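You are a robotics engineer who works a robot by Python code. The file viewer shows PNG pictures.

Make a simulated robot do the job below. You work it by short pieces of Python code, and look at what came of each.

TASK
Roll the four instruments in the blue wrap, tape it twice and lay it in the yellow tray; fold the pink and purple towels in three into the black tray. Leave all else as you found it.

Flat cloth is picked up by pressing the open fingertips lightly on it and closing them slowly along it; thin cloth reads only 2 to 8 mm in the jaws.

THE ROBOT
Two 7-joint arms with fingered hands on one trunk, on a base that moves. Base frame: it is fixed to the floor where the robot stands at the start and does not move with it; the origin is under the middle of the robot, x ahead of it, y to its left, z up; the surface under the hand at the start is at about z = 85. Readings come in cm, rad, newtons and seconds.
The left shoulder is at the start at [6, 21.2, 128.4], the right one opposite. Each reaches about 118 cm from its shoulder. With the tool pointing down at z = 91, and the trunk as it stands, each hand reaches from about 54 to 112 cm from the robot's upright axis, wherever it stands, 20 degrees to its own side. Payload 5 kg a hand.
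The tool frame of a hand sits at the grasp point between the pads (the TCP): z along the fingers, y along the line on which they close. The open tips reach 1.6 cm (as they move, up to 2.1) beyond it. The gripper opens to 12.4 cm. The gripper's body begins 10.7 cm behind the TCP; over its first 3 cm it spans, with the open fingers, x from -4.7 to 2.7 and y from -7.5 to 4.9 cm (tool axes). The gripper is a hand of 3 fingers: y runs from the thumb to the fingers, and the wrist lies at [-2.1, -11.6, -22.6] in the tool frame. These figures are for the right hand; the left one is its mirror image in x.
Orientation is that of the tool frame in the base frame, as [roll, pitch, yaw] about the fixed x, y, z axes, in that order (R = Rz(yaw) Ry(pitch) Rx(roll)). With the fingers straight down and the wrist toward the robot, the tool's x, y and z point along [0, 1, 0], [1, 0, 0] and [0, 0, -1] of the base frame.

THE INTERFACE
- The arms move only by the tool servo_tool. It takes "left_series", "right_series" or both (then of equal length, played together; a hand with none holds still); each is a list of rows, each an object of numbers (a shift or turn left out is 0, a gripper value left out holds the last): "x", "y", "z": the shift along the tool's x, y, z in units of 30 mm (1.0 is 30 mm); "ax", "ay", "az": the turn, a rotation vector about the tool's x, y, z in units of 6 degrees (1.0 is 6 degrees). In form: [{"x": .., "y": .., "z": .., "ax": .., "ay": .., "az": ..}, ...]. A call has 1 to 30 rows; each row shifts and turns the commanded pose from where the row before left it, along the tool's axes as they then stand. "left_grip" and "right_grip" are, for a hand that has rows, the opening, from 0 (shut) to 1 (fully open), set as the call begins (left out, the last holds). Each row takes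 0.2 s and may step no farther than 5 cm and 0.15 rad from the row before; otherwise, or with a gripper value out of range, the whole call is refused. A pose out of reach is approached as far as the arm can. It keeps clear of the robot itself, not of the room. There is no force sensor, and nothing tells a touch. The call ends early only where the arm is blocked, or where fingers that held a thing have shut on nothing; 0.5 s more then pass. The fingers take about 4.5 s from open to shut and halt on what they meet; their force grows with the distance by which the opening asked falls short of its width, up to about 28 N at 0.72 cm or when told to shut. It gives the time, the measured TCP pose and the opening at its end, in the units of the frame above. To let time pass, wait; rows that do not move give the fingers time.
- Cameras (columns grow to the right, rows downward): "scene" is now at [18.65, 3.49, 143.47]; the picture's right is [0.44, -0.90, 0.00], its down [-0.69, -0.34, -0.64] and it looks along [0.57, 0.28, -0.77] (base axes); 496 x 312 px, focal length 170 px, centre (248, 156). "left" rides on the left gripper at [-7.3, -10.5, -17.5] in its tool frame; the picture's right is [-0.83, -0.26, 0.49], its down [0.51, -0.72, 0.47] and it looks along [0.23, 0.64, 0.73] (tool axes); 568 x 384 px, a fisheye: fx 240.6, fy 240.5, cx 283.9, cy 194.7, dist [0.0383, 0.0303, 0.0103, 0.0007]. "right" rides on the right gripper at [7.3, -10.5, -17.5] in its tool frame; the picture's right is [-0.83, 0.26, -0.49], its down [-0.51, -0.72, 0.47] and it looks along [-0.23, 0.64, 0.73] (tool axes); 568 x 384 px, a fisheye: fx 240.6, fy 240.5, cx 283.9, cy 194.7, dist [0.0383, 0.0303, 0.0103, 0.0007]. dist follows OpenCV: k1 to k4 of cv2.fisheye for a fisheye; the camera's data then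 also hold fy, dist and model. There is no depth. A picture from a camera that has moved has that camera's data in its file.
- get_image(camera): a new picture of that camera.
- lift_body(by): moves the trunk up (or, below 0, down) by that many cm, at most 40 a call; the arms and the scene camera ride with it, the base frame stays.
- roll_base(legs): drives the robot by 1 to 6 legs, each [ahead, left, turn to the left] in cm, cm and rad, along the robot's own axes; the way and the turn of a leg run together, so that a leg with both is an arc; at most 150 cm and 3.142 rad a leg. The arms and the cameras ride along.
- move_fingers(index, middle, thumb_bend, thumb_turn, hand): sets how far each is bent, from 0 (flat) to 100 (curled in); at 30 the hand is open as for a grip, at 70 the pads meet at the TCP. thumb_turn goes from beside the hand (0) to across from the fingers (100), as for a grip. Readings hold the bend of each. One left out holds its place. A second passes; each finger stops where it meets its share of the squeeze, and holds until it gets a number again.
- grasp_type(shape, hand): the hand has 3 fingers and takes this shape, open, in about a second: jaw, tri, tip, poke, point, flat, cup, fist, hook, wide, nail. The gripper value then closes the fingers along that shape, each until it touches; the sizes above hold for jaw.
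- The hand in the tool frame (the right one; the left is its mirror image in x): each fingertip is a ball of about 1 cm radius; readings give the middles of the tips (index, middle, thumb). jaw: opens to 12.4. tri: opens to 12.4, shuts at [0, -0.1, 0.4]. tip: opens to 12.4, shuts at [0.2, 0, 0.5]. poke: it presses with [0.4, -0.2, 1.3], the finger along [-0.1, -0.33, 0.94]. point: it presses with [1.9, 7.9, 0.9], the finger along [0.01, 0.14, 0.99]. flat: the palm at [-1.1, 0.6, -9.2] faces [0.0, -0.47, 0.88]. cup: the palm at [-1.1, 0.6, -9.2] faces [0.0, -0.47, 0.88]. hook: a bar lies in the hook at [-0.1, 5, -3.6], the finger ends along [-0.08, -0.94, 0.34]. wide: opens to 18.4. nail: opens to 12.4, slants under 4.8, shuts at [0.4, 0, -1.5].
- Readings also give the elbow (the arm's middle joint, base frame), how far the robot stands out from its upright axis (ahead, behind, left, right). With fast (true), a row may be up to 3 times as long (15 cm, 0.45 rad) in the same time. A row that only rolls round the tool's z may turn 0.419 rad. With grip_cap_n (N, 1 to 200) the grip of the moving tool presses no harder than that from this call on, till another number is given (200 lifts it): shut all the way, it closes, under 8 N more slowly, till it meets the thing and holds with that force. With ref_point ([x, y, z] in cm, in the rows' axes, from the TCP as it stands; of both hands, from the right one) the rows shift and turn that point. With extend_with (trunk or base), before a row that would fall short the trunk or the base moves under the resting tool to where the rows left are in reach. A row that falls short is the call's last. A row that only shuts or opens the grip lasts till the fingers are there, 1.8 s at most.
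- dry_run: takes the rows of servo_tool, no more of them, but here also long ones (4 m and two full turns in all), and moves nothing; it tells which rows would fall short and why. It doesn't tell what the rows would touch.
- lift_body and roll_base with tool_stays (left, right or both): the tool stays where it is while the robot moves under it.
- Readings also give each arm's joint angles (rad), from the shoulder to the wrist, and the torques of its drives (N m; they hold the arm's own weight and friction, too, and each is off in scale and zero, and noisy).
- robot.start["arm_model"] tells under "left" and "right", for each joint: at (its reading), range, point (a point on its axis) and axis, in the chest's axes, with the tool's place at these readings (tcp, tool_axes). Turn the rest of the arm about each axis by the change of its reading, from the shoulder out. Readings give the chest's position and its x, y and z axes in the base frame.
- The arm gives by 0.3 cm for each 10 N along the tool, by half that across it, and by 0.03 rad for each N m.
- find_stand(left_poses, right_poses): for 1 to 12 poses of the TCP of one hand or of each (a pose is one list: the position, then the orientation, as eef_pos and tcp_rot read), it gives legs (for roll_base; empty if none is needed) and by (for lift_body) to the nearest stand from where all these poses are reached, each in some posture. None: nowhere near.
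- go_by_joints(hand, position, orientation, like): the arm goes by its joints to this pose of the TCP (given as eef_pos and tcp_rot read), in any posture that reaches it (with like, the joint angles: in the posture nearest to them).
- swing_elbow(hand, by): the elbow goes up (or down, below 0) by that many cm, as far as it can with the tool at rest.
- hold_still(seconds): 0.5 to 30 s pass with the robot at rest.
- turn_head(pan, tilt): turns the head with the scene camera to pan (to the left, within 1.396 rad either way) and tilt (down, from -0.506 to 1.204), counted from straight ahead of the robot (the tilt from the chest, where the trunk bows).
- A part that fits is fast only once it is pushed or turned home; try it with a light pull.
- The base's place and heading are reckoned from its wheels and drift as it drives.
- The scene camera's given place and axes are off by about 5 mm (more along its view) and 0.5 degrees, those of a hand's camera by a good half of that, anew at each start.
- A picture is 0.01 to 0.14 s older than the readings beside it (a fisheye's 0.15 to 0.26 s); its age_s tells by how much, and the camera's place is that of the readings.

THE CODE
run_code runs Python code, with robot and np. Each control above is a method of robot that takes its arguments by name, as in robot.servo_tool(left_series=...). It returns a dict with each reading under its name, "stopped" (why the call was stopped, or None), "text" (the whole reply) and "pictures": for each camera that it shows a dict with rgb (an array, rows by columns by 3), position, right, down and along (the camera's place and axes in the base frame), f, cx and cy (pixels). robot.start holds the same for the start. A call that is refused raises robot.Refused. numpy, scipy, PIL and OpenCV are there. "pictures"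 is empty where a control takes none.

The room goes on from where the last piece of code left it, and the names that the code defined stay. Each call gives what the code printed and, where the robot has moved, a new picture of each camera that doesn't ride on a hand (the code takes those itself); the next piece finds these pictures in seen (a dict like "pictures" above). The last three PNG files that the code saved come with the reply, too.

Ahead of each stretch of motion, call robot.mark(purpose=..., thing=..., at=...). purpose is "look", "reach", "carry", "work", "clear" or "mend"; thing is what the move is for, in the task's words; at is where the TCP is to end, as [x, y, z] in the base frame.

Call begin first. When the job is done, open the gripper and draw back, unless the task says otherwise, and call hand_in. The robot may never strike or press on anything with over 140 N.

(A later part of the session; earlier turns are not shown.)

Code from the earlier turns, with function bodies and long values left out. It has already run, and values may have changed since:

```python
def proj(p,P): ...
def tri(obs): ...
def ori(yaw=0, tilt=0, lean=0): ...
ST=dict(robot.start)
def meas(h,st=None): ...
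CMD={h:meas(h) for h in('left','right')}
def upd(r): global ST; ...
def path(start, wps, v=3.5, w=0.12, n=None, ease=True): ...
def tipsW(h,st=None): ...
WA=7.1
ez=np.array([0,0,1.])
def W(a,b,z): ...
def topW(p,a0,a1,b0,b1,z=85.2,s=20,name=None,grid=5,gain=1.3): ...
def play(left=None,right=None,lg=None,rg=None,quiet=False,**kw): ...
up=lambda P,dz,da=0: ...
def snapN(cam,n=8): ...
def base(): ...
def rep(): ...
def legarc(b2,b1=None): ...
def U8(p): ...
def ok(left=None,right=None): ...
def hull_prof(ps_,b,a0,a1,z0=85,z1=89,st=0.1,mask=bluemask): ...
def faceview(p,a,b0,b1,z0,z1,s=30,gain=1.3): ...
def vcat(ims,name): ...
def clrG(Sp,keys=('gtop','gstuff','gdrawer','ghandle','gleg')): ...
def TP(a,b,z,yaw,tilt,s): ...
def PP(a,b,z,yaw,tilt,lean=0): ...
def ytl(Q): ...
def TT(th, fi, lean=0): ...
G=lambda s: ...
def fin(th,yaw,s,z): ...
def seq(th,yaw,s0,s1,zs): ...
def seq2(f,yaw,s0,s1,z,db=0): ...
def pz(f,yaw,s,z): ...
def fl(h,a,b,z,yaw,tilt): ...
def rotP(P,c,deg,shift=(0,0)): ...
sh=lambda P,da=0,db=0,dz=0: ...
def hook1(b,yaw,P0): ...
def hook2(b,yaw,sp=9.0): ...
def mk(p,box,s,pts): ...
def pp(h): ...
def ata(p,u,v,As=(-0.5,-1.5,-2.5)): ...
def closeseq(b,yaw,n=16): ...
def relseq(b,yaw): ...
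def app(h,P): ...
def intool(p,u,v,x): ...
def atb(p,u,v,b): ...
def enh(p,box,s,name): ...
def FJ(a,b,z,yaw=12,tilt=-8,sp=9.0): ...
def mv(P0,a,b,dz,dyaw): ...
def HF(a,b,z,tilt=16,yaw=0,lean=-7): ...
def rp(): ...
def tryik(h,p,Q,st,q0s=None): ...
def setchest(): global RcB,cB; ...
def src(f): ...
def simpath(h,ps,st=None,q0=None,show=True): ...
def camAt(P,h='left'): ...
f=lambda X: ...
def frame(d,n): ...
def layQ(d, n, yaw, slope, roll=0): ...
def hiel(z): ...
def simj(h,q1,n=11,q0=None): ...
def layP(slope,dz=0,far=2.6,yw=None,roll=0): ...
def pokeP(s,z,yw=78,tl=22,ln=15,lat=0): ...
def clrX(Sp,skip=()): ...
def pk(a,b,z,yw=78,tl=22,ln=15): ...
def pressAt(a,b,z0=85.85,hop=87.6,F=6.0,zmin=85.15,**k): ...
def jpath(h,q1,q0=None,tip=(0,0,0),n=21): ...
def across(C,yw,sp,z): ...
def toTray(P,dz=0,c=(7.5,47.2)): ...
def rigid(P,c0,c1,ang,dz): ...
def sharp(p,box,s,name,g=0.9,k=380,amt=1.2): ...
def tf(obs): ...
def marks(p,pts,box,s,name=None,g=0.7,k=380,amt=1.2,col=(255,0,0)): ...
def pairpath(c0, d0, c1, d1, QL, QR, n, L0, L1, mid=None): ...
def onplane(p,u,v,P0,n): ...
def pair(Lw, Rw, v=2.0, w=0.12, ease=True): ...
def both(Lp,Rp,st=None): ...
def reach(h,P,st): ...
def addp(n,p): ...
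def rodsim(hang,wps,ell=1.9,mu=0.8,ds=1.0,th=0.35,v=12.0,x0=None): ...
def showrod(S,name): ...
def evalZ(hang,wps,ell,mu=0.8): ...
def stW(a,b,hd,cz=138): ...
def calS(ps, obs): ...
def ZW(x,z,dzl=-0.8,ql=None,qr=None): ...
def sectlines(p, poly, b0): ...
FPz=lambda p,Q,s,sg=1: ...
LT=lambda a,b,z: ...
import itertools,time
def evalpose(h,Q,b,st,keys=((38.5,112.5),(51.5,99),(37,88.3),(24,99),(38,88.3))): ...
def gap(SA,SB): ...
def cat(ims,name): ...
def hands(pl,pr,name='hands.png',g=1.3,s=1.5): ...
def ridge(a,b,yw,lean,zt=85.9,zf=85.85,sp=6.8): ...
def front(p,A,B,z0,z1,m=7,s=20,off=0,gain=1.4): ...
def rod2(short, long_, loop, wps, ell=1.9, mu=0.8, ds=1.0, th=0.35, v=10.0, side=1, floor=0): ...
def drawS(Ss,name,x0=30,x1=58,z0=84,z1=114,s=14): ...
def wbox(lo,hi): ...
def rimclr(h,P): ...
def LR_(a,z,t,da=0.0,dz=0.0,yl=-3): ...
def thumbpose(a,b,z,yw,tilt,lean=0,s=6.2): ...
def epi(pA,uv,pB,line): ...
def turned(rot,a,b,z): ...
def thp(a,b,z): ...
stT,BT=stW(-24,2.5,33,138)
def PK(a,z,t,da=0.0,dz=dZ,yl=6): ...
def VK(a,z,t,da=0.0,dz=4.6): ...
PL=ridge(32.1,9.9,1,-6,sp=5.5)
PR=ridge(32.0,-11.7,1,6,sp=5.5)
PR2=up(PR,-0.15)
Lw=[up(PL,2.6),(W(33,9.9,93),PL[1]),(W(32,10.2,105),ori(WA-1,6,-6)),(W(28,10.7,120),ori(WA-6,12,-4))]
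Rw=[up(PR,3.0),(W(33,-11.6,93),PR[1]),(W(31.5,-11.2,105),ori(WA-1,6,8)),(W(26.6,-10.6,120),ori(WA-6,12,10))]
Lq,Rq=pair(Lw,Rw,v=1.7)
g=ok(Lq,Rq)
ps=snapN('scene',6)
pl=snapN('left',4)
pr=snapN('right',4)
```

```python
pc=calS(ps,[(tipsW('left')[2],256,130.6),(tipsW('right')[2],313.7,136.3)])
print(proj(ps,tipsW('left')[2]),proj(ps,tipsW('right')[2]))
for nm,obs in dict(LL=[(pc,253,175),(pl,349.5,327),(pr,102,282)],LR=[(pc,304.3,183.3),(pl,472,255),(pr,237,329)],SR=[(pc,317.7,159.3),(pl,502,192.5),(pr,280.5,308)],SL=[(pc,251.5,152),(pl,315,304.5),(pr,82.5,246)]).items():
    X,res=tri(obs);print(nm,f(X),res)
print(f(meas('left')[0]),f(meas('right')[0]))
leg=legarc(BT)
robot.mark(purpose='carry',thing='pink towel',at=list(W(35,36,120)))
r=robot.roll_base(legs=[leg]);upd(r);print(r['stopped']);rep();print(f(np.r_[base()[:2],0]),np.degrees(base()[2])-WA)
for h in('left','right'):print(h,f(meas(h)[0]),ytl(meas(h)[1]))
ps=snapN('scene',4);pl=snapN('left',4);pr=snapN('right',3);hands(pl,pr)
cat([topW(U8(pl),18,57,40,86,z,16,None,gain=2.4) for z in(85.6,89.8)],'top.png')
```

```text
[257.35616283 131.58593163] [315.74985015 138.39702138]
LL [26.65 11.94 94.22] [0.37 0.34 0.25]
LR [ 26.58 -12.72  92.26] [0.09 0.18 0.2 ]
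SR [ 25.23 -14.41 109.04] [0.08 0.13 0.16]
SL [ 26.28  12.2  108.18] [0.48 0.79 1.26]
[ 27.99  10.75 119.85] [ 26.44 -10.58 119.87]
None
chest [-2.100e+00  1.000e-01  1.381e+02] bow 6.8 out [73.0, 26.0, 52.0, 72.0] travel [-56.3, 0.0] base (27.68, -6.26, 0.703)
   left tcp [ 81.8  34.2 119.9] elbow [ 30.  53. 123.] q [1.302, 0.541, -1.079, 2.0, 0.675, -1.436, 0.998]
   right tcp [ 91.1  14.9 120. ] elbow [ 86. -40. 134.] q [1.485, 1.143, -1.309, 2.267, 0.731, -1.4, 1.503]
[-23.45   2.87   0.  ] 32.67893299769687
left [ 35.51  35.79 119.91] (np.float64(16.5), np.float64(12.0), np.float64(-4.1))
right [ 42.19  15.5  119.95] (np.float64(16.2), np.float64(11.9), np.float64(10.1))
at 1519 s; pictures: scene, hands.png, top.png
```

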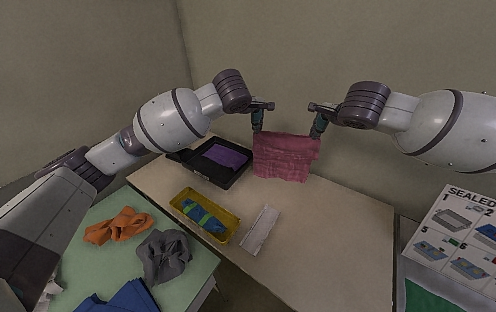

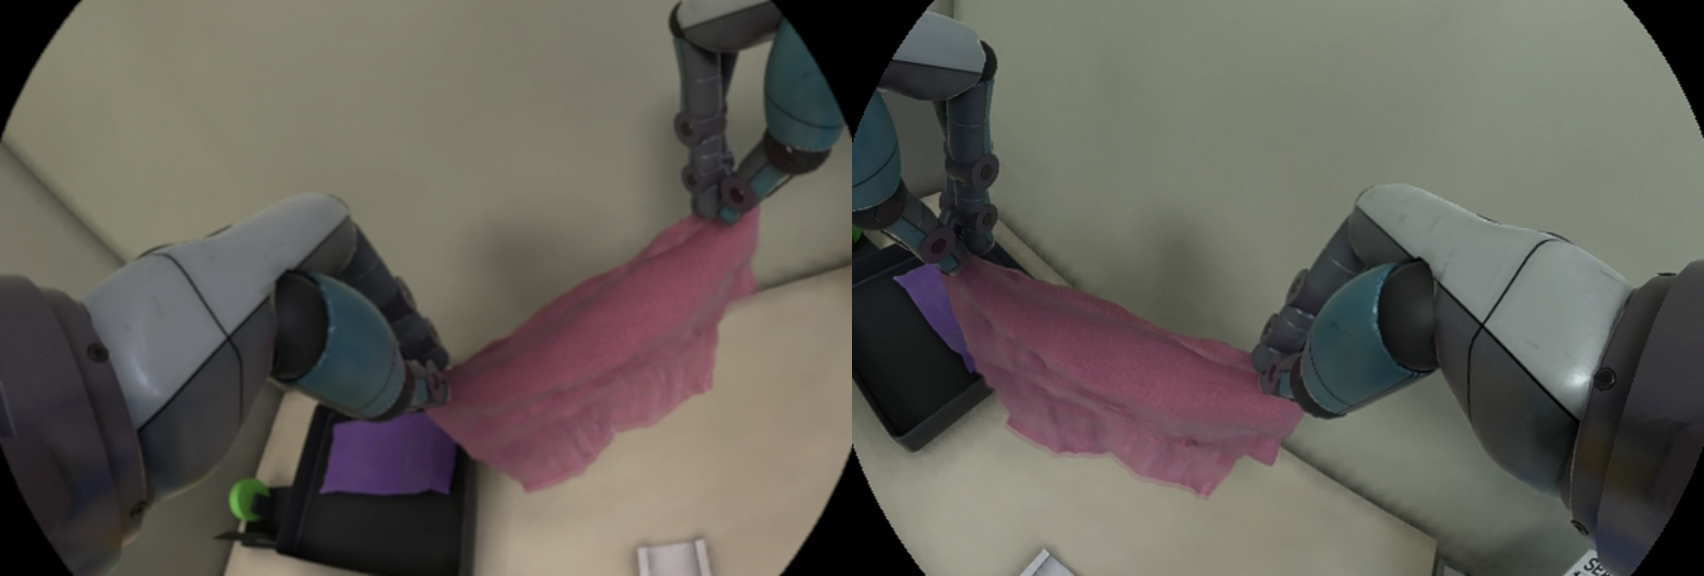

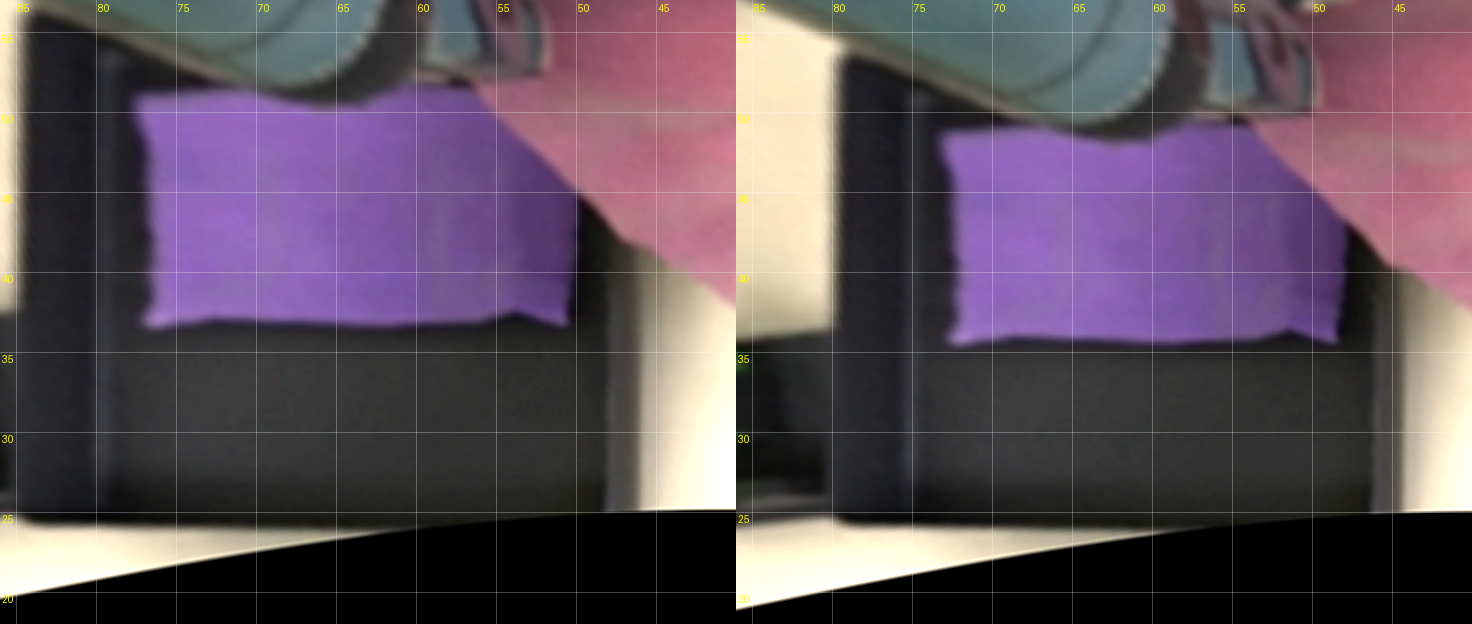

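```python
Ss=[]
for ell in(0.9,1.5):
  for fin_ in([(30.5,93.6,12),(27.6,91.2,12)],[(30,93.8,12),(26.6,91.2,12)]):
    wps=[(25.5,113,10),(26.3,110.8,10),(37.6,99.2,14),(38.3,98.2,14),(37.3,97.5,14),(34,96.2,14)]+fin_
    S=rod2(12.3,27.0,0,wps,ell=ell,floor=85.3);Ss.append(S);X=S[-1];print(ell,'short hem',X[0].round(1),'tail',X[-1].round(1),'near',X[:20,0].min().round(1),'far',X[:,0].max().round(1),'h',X[:,1].max().round(1))
drawS(Ss,'sim.png',x0=20,x1=45,z0=84,z1=106,s=17)
```

```text
0.9 short hem [34.7 85.8] tail [26.1 85.5] near 25.5 far 36.9 h 86.9
0.9 short hem [34.4 85.8] tail [26.  85.5] near 25.2 far 36.9 h 87.0
1.5 short hem [33.1 85.8] tail [26.4 85.5] near 25.0 far 36.3 h 86.7
1.5 short hem [33.7 85.8] tail [26.4 85.5] near 23.5 far 35.3 h 86.7
at 1519 s; pictures: sim.png
```

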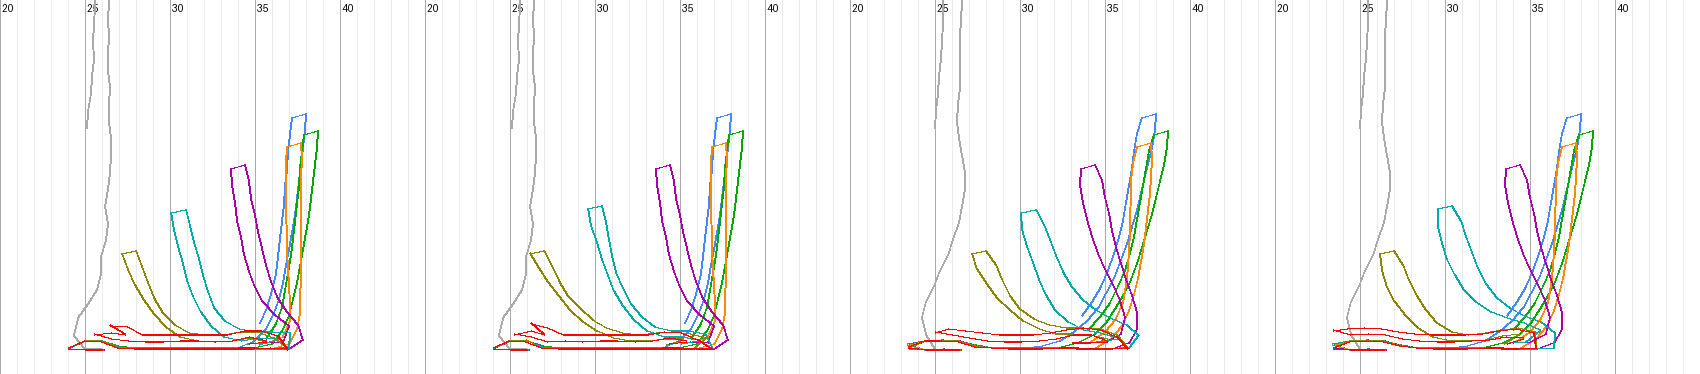

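```python
bc,hw=63.9,10.65
def PK(a,z,t,da=0.0,dz=0.6): return (W(a+da,bc+hw,z),ori(WA-1,t,-2)),(W(a-da,bc-hw,z+dz),ori(WA+1,t,14))
w1=((W(31,57,120),ori(WA+8,12,-3)),(W(34.5,36,120.2),ori(WA+8,12,12)));w2=PK(26.2,118,12,0.4)
Lq,Rq=pair([w1[0],w2[0]],[w1[1],w2[1]],v=1.9);both(Lq,Rq);print(np.round([np.linalg.norm(a[0]-b[0]) for a,b in zip(Lq,Rq)],1))
ext=[PK(25.9,111.4,12),PK(38.9,98.5,22),PK(27.3,92,14,dz=0.2)]
L2,R2=pair([w1[0],w2[0]]+[e[0] for e in ext],[w1[1],w2[1]]+[e[1] for e in ext],v=3.2);both(L2,R2);g=ok(L2,R2);print(g)
for e in ext[1:]:print(rimclr('left',e[0]),rimclr('right',e[1]))
if g:
    robot.mark(purpose='carry',thing='pink towel',at=list(w2[0][0]))
    play(Lq,Rq,quiet=True);time.sleep(1.5)
    ps=snapN('scene',6);pl=snapN('left',4);pr=snapN('right',4);hands(pl,pr,g=1.5)
    cat([topW(U8(p),15,45,42,84,91.2,18,None,gain=2.2) for p in(pl,pr)],'top.png')
```

```text
left err [0. 0.] q [ 1.23  0.94 -0.88  1.48  1.46 -1.01 -0.2 ] elbow [-31.  67. 127.] clr (16.6, 'lwall', 10) (16.6, 'lwall', 10)
right err [0. 0.] q [ 1.53  0.16 -1.42  1.74  0.55 -1.92  1.98] elbow [ 30.   7. 131.] clr (12.1, 'wall', 13) (12.1, 'wall', 13)
between hands 4.0 rows 25
[21.4 21.4 21.4 21.4 21.4 21.4 21.4 21.4 21.3 21.3 21.3 21.3 21.3 21.3
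 21.3 21.3 21.3 21.3 21.2 21.3 21.3 21.3 21.3 21.3 21.3]
left err [0. 0.] q [ 0.93  0.84 -0.9   1.3   1.48 -0.66 -0.46] elbow [-31.  63. 116.] clr (1.9, 'btray', 12) (1.9, 'btray', 12)
right err [0. 0.] q [ 1.27  0.14 -1.66  1.54  0.28 -1.66  2.15] elbow [ 26.   6. 118.] clr (2.1, 'btray', 12) (2.1, 'btray', 12)
between hands 4.0 rows 29
True
{'near': (12.1, 14), 'far': (15.6, 12), 'rgt': (26.2, 18), 'lft': (9.3, 12), 'disp': (5.8, 12), 'roll': (15.1, 7)} {'near': (12.5, 14), 'far': (15.9, 12), 'rgt': (10.1, 12), 'lft': (26.4, 12), 'disp': (26.2, 18), 'roll': (16.6, 11)}
{'near': (2.6, 12), 'far': (22.3, 13), 'rgt': (25.1, 12), 'lft': (3.9, 12), 'disp': (4.1, 15), 'roll': (10.7, 14)} {'near': (2.7, 12), 'far': (22.3, 13), 'rgt': (4.5, 12), 'lft': (24.5, 12), 'disp': (25.9, 18), 'roll': (5.3, 14)}
at 1526 s; pictures: scene, hands.png, top.png
```

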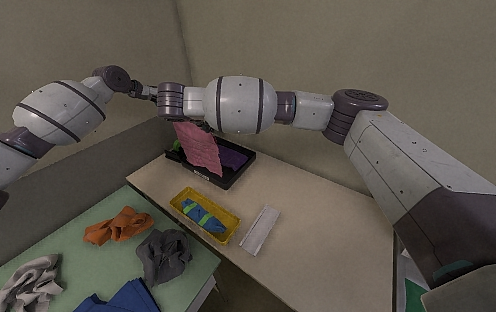

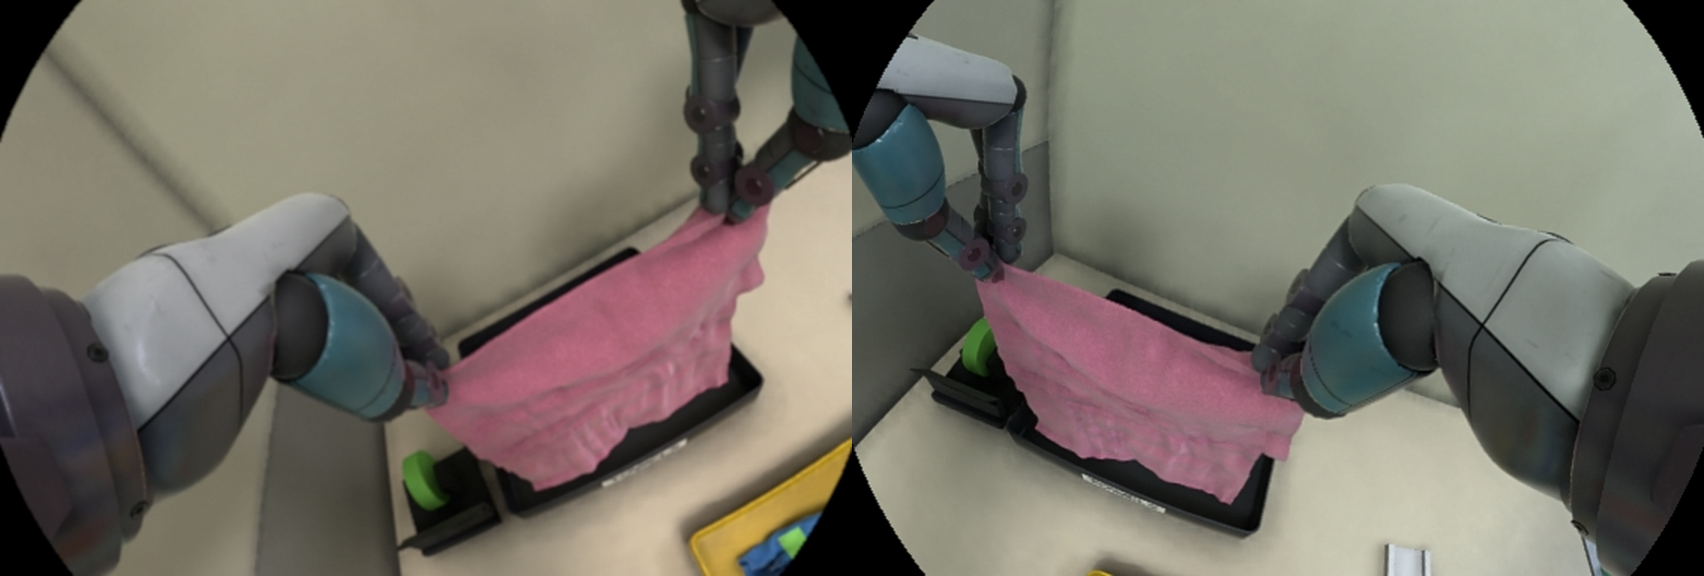

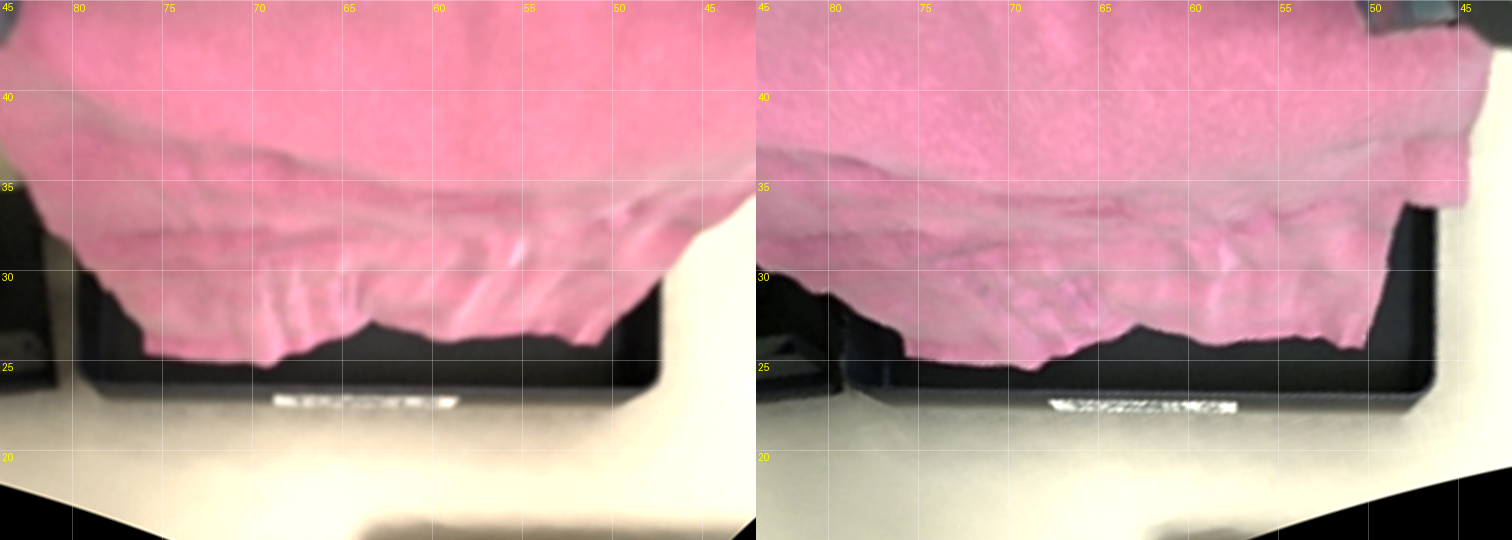

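```python
wp=[PK(25.3,113.2,12,0.5),PK(25.6,111.5,13,0.5),PK(27.4,110.4,14,0.5),PK(37.8,99.8,22,0.4)]
Lq,Rq=pair([w[0] for w in wp],[w[1] for w in wp],v=1.3);g=ok(Lq,Rq);print(g,len(Lq))
if g:
    robot.mark(purpose='work',thing='pink towel',at=list(wp[-1][0][0]))
    play(Lq,Rq,quiet=True)
    ps=snapN('scene',6);pl=snapN('left',4);pr=snapN('right',4);hands(pl,pr,g=1.6)
    cat([topW(U8(p),18,50,42,84,85.7,14,None,gain=2.0) for p in (pl,ps,pr)],'top.png')
```

```text
True 22
at 1531 s; pictures: scene, hands.png, top.png
```

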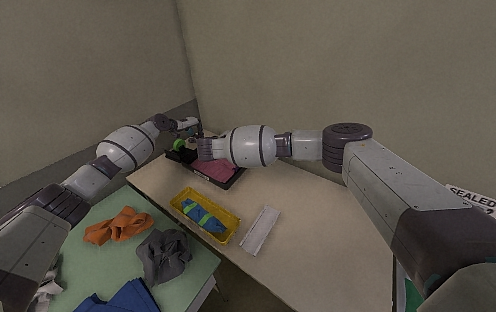

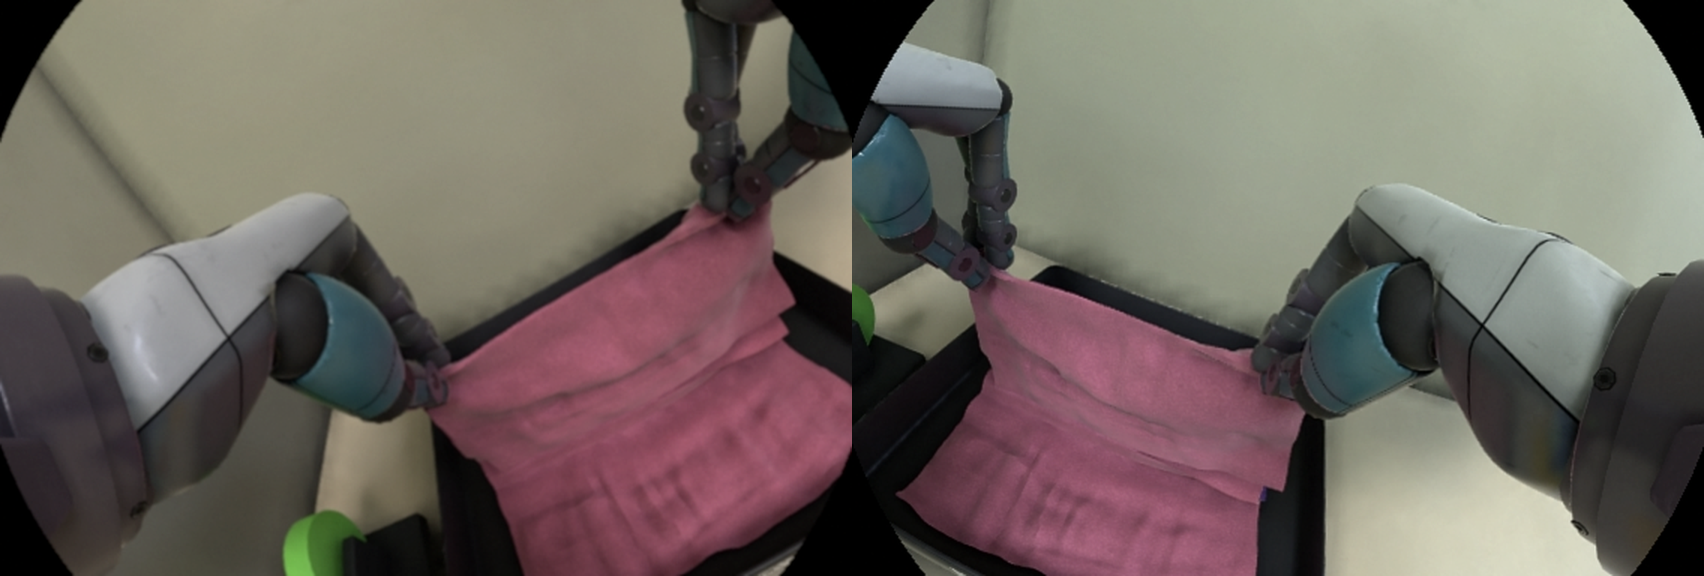

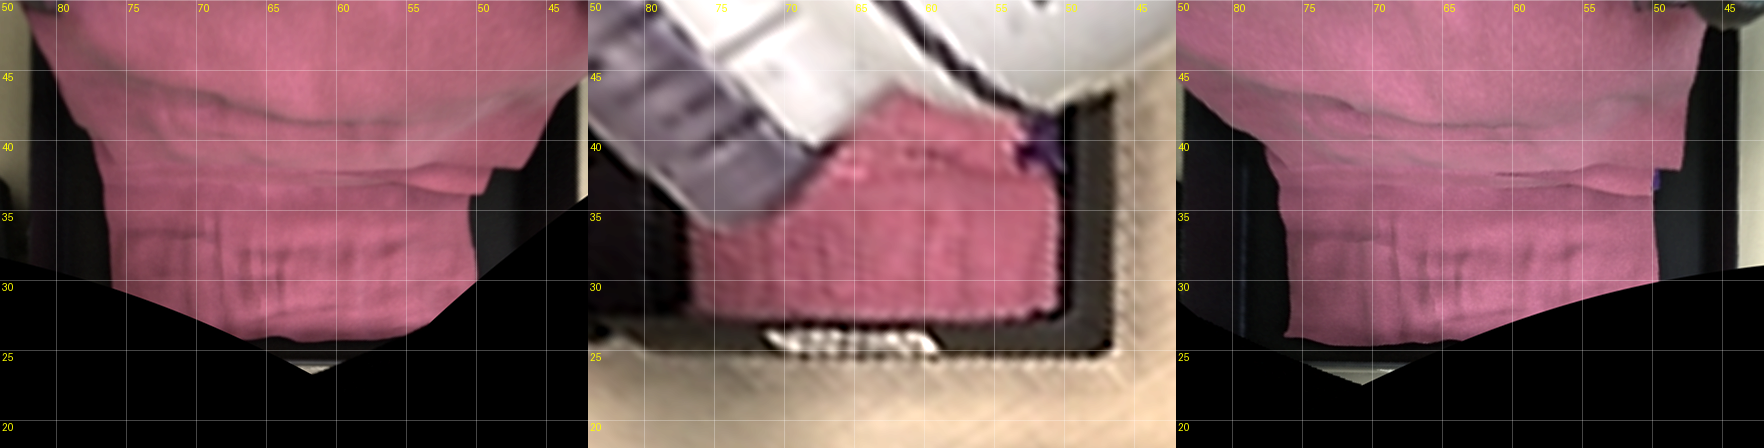

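```python
sharp(pl,(300,150,568,350),4,'l.png',g=0.8);sharp(pr,(60,200,320,370),4,'r.png',g=0.8)
```

```text
at 1531 s; pictures: l.png, r.png
```

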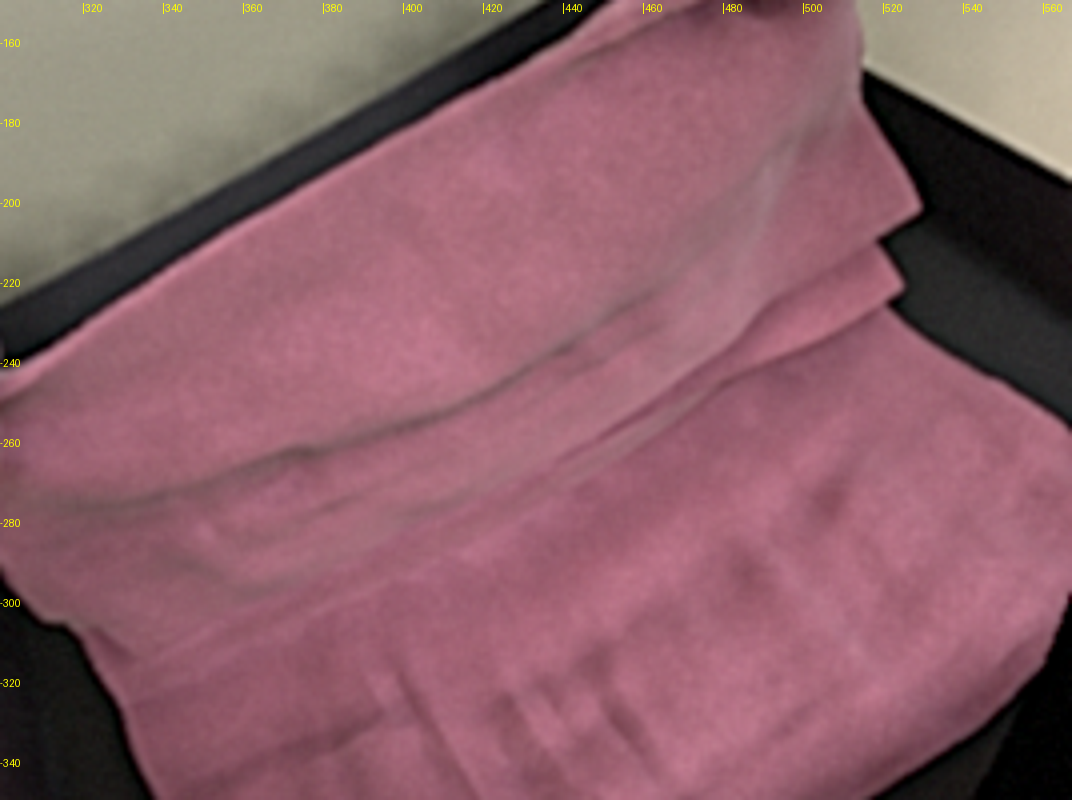

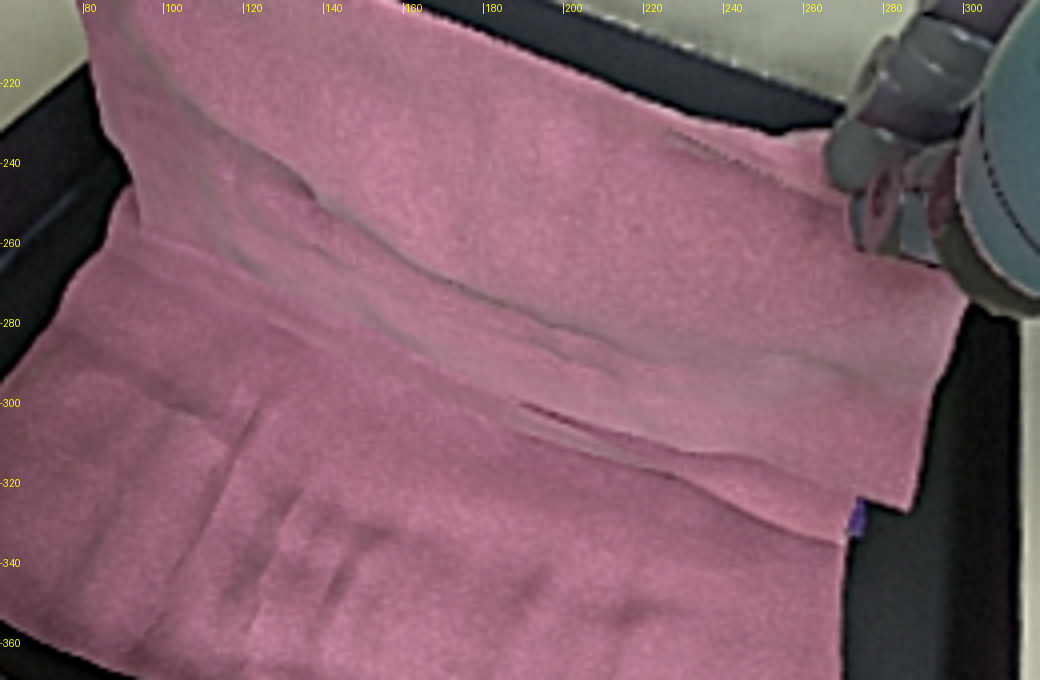

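```python
for nm,obs in dict(SR=[(pl,530,201),(pr,287,327)],bump=[(pl,525.5,221),(pr,270.5,335)],SL=[(pl,332,315),(pr,95,258)],hemR=[(pl,490,226),(pr,243,312.5)]).items():
    print(nm,end=' ');tf(obs)
print(f(meas('left')[0]),f(meas('right')[0]))
```

```text
SR [36.41 48.75 88.31] [0.03 0.03] dist from right tcp 13.0
bump [35.54 50.31 86.85] [0.01 0.  ] dist from right tcp 14.1
SL [38.17 75.97 85.51] [0.21 0.21] dist from right tcp 27.2
hemR [37.13 54.33 87.74] [0.03 0.03] dist from right tcp 12.8
[38.26 74.51 99.87] [ 37.44  53.29 100.46]
at 1531 s; pictures: none, as the robot has not moved
```

```python
wp=[PK(39.5,100.1,23,-0.4,0.9),PK(39.2,99.0,23,-0.3,0.0),PK(38.0,98.3,23,-0.1,-0.2),PK(35.0,97.0,22,0,-0.2),PK(33.5,95.9,21,0,-0.2)]
Lq,Rq=pair([w[0] for w in wp],[w[1] for w in wp],v=0.9);g=ok(Lq,Rq);print(g,len(Lq))
if g:
    robot.mark(purpose='work',thing='pink towel',at=list(wp[-1][0][0]))
    play(Lq,Rq,quiet=True)
    pl=snapN('left',4);pr=snapN('right',4);hands(pl,pr,g=1.6)
    cat([topW(U8(p),18,50,42,84,85.7,16,None,gain=2.0) for p in (pl,pr)],'top.png')
```

```text
True 16
at 1535 s; pictures: scene, hands.png, top.png
```

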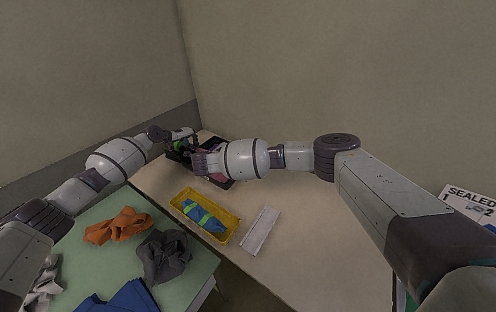

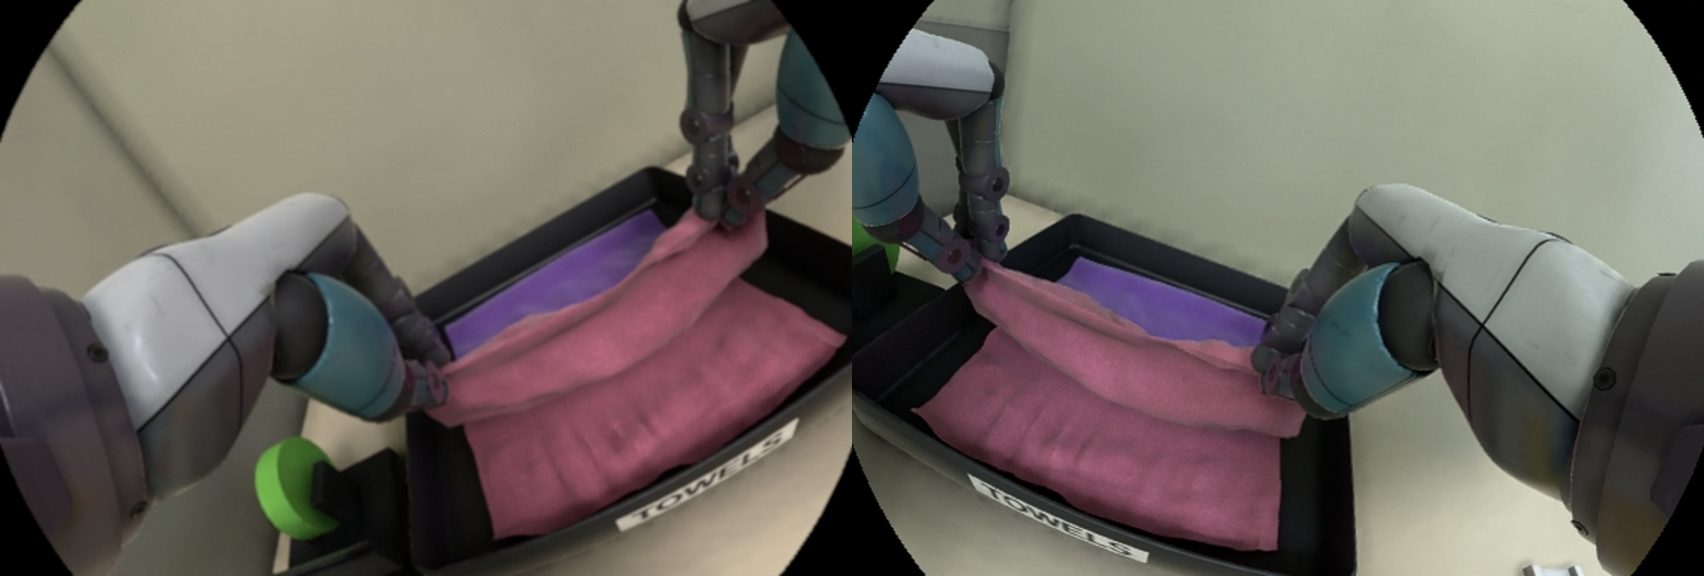

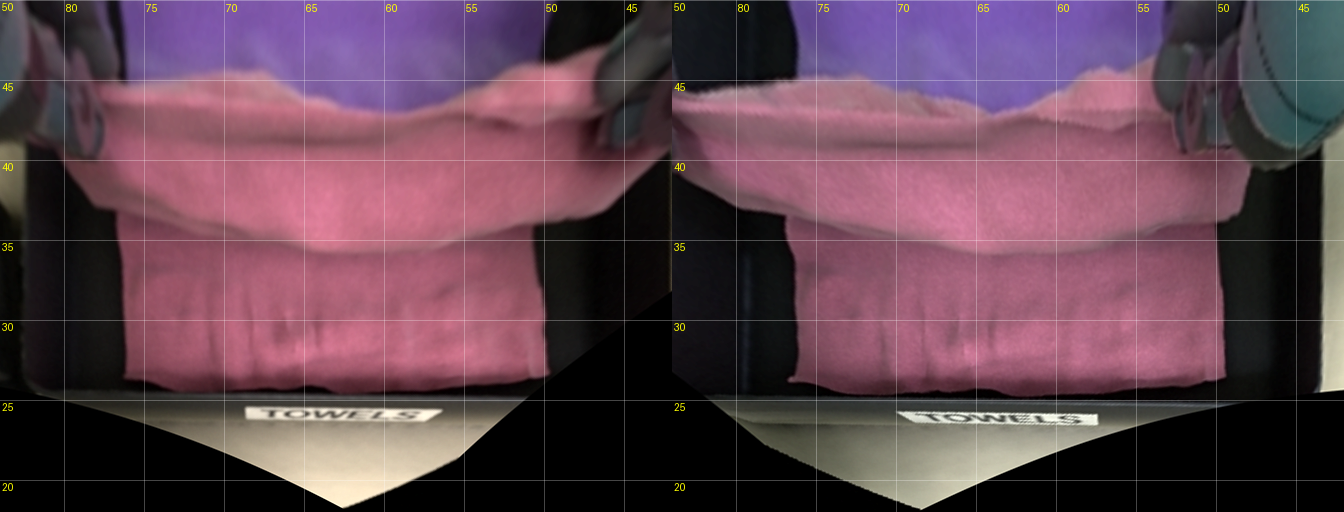

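```python
wp=[PK(30.6,93.8,17,0,0),PK(27.1,91.6,12,0,0.1)]
Lq,Rq=pair([w[0] for w in wp],[w[1] for w in wp],v=1.1);g=ok(Lq,Rq);print(g,len(Lq),rimclr('left',wp[-1][0]),rimclr('right',wp[-1][1]))
if g:
    robot.mark(purpose='work',thing='pink towel',at=list(wp[-1][0][0]))
    play(Lq,Rq,quiet=True)
    pl=snapN('left',4);pr=snapN('right',4);hands(pl,pr,g=1.6)
    cat([topW(U8(p),18,54,42,84,86.4,16,None,gain=2.0) for p in (pl,pr)],'top.png')
    for h in('left','right'):print(h,[f(t) for t in tipsW(h)])
```

```text
True 9 {'near': (2.2, 12), 'far': (22.1, 13), 'rgt': (25.1, 12), 'lft': (3.7, 12), 'disp': (3.8, 15), 'roll': (10.6, 14)} {'near': (2.2, 12), 'far': (22.0, 13), 'rgt': (4.2, 12), 'lft': (24.4, 12), 'disp': (25.9, 18), 'roll': (5.1, 14)}
left [array([28.12, 73.78, 91.3 ]), array([27.55, 75.99, 91.27]), array([26.18, 74.58, 90.91])]
right [array([27.41, 54.09, 91.64]), array([27.8 , 51.85, 91.12]), array([26.57, 53.01, 91.32])]
at 1537 s; pictures: scene, hands.png, top.png
```

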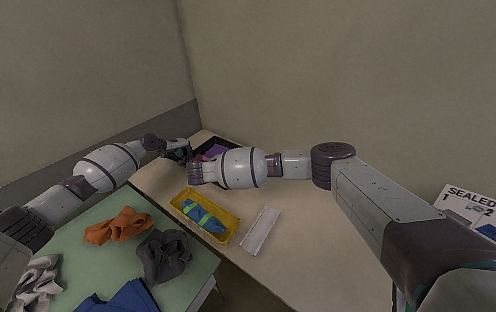

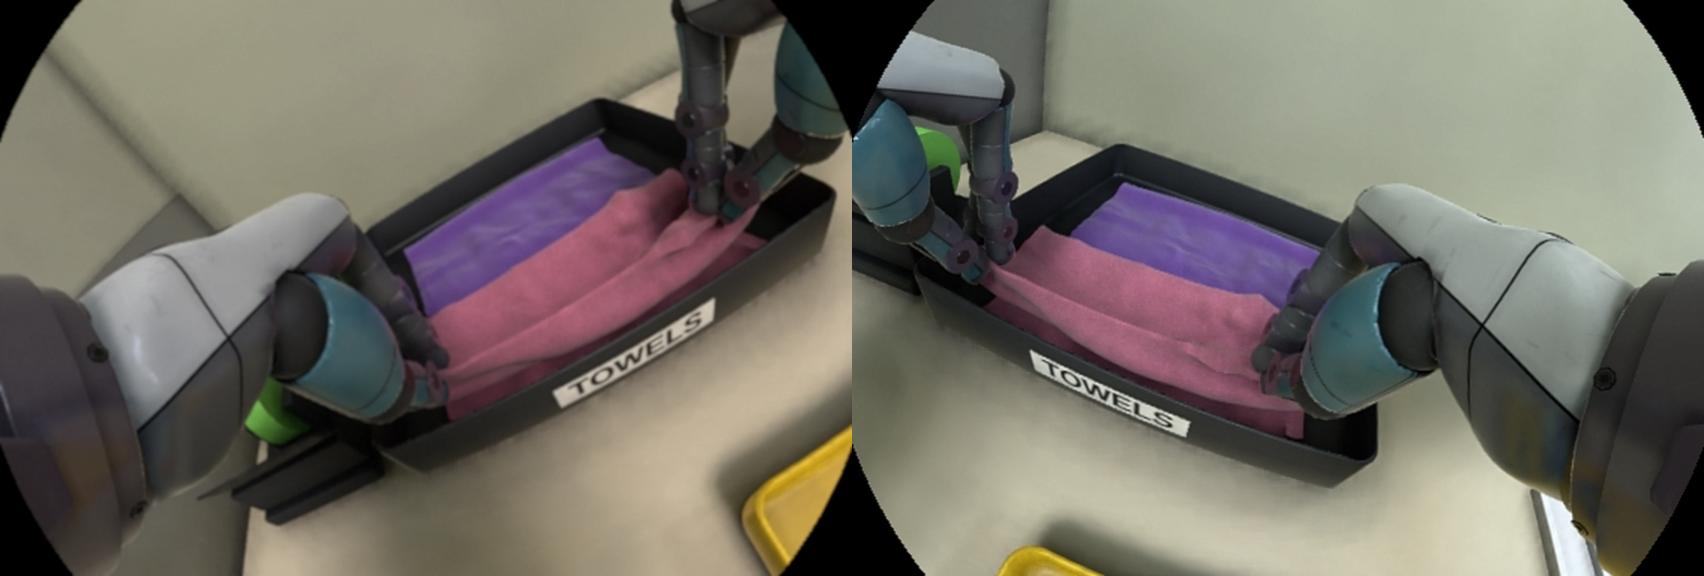

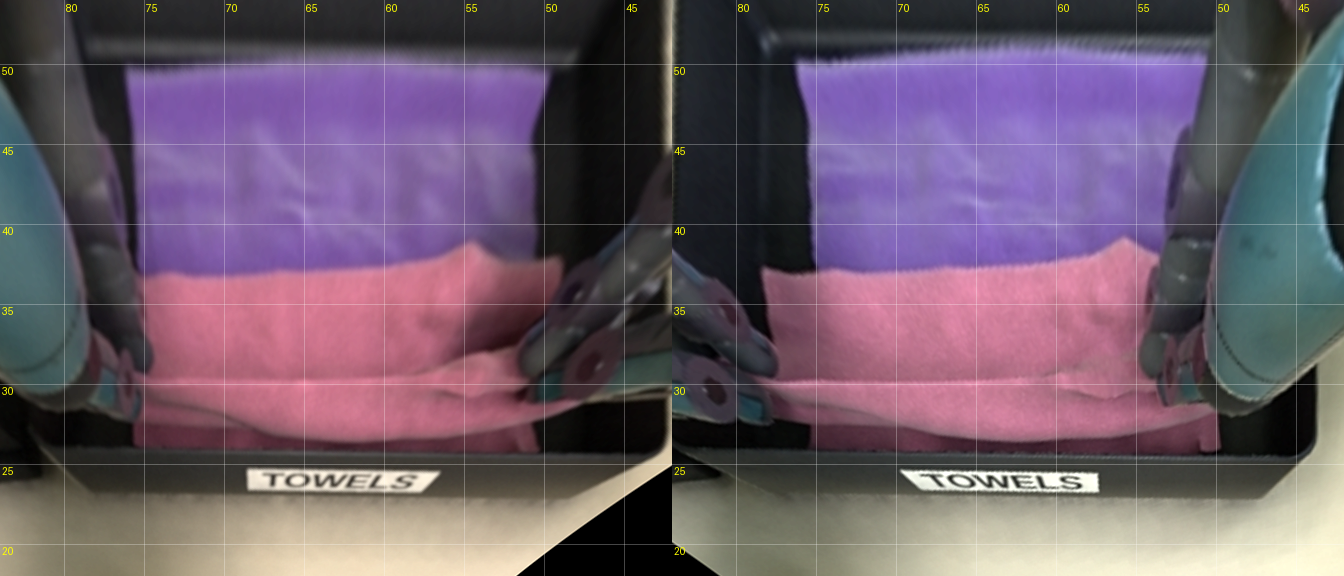

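```python
w=PK(27.5,92.5,12,0,0.1)
robot.mark(purpose='clear',thing='pink towel',at=list(w[0][0]))
Lq=path(CMD['left'],[w[0]],n=4,ease=False)+[w[0]]*3;Rq=path(CMD['right'],[w[1]],n=4,ease=False)+[w[1]]*3
play(Lq,Rq,lg=G(5.2),rg=G(5.2),quiet=True)
pl=snapN('left',4);pr=snapN('right',4);hands(pl,pr,g=1.6)
for h in('left','right'):print(h,[f(t) for t in tipsW(h)])
```

```text
left [array([29.99, 73.52, 92.5 ]), array([30.11, 76.04, 92.45]), array([24.96, 74.5 , 91.65])]
right [array([29.97, 54.  , 92.83]), array([30.15, 51.86, 92.28]), array([24.94, 53.35, 91.74])]
at 1538 s; pictures: scene, hands.png
```

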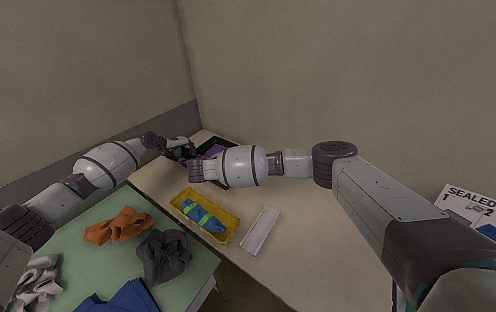

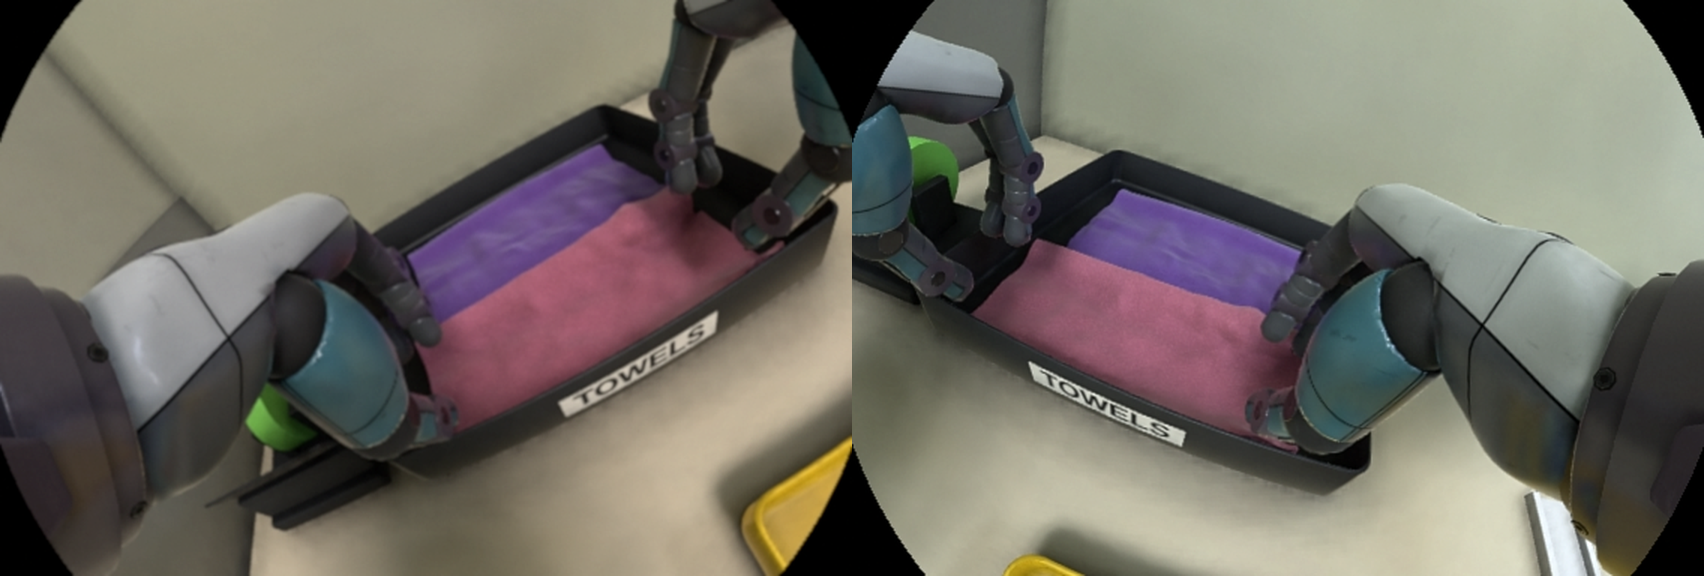

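```python
Lw=[up(CMD['left'],4),(W(34,75,104),ori(WA+8,-4,-3))];Rw=[up(CMD['right'],4),(W(35,49,104),ori(WA+4,-4,10))]
Lq,Rq=pair(Lw,Rw,v=2.0);both(Lq,Rq);g=ok(Lq,Rq);print(g)
if g:
    robot.mark(purpose='clear',thing='pink towel',at=list(Lw[-1][0]))
    play(Lq,Rq,quiet=True)
    ps=snapN('scene',6);pl=snapN('left',5);pr=snapN('right',5);hands(pl,pr,g=1.6)
    cat([topW(U8(p),20,56,44,83,86.4,22,None,gain=2.0) for p in (pl,pr)],'top.png')
```

```text
left err [0. 0.] q [ 1.28  0.67 -1.03  1.12  1.27 -1.1  -0.09] elbow [-19.  64. 124.] clr (3.3, 'btray', 12) (3.3, 'btray', 12)
right err [0. 0.] q [ 1.48  0.34 -1.54  1.6   0.78 -1.5   1.83] elbow [ 33.  -1. 129.] clr (3.3, 'btray', 12) (3.3, 'btray', 12)
between hands 4.9 rows 10
True
at 1542 s; pictures: scene, hands.png, top.png
```

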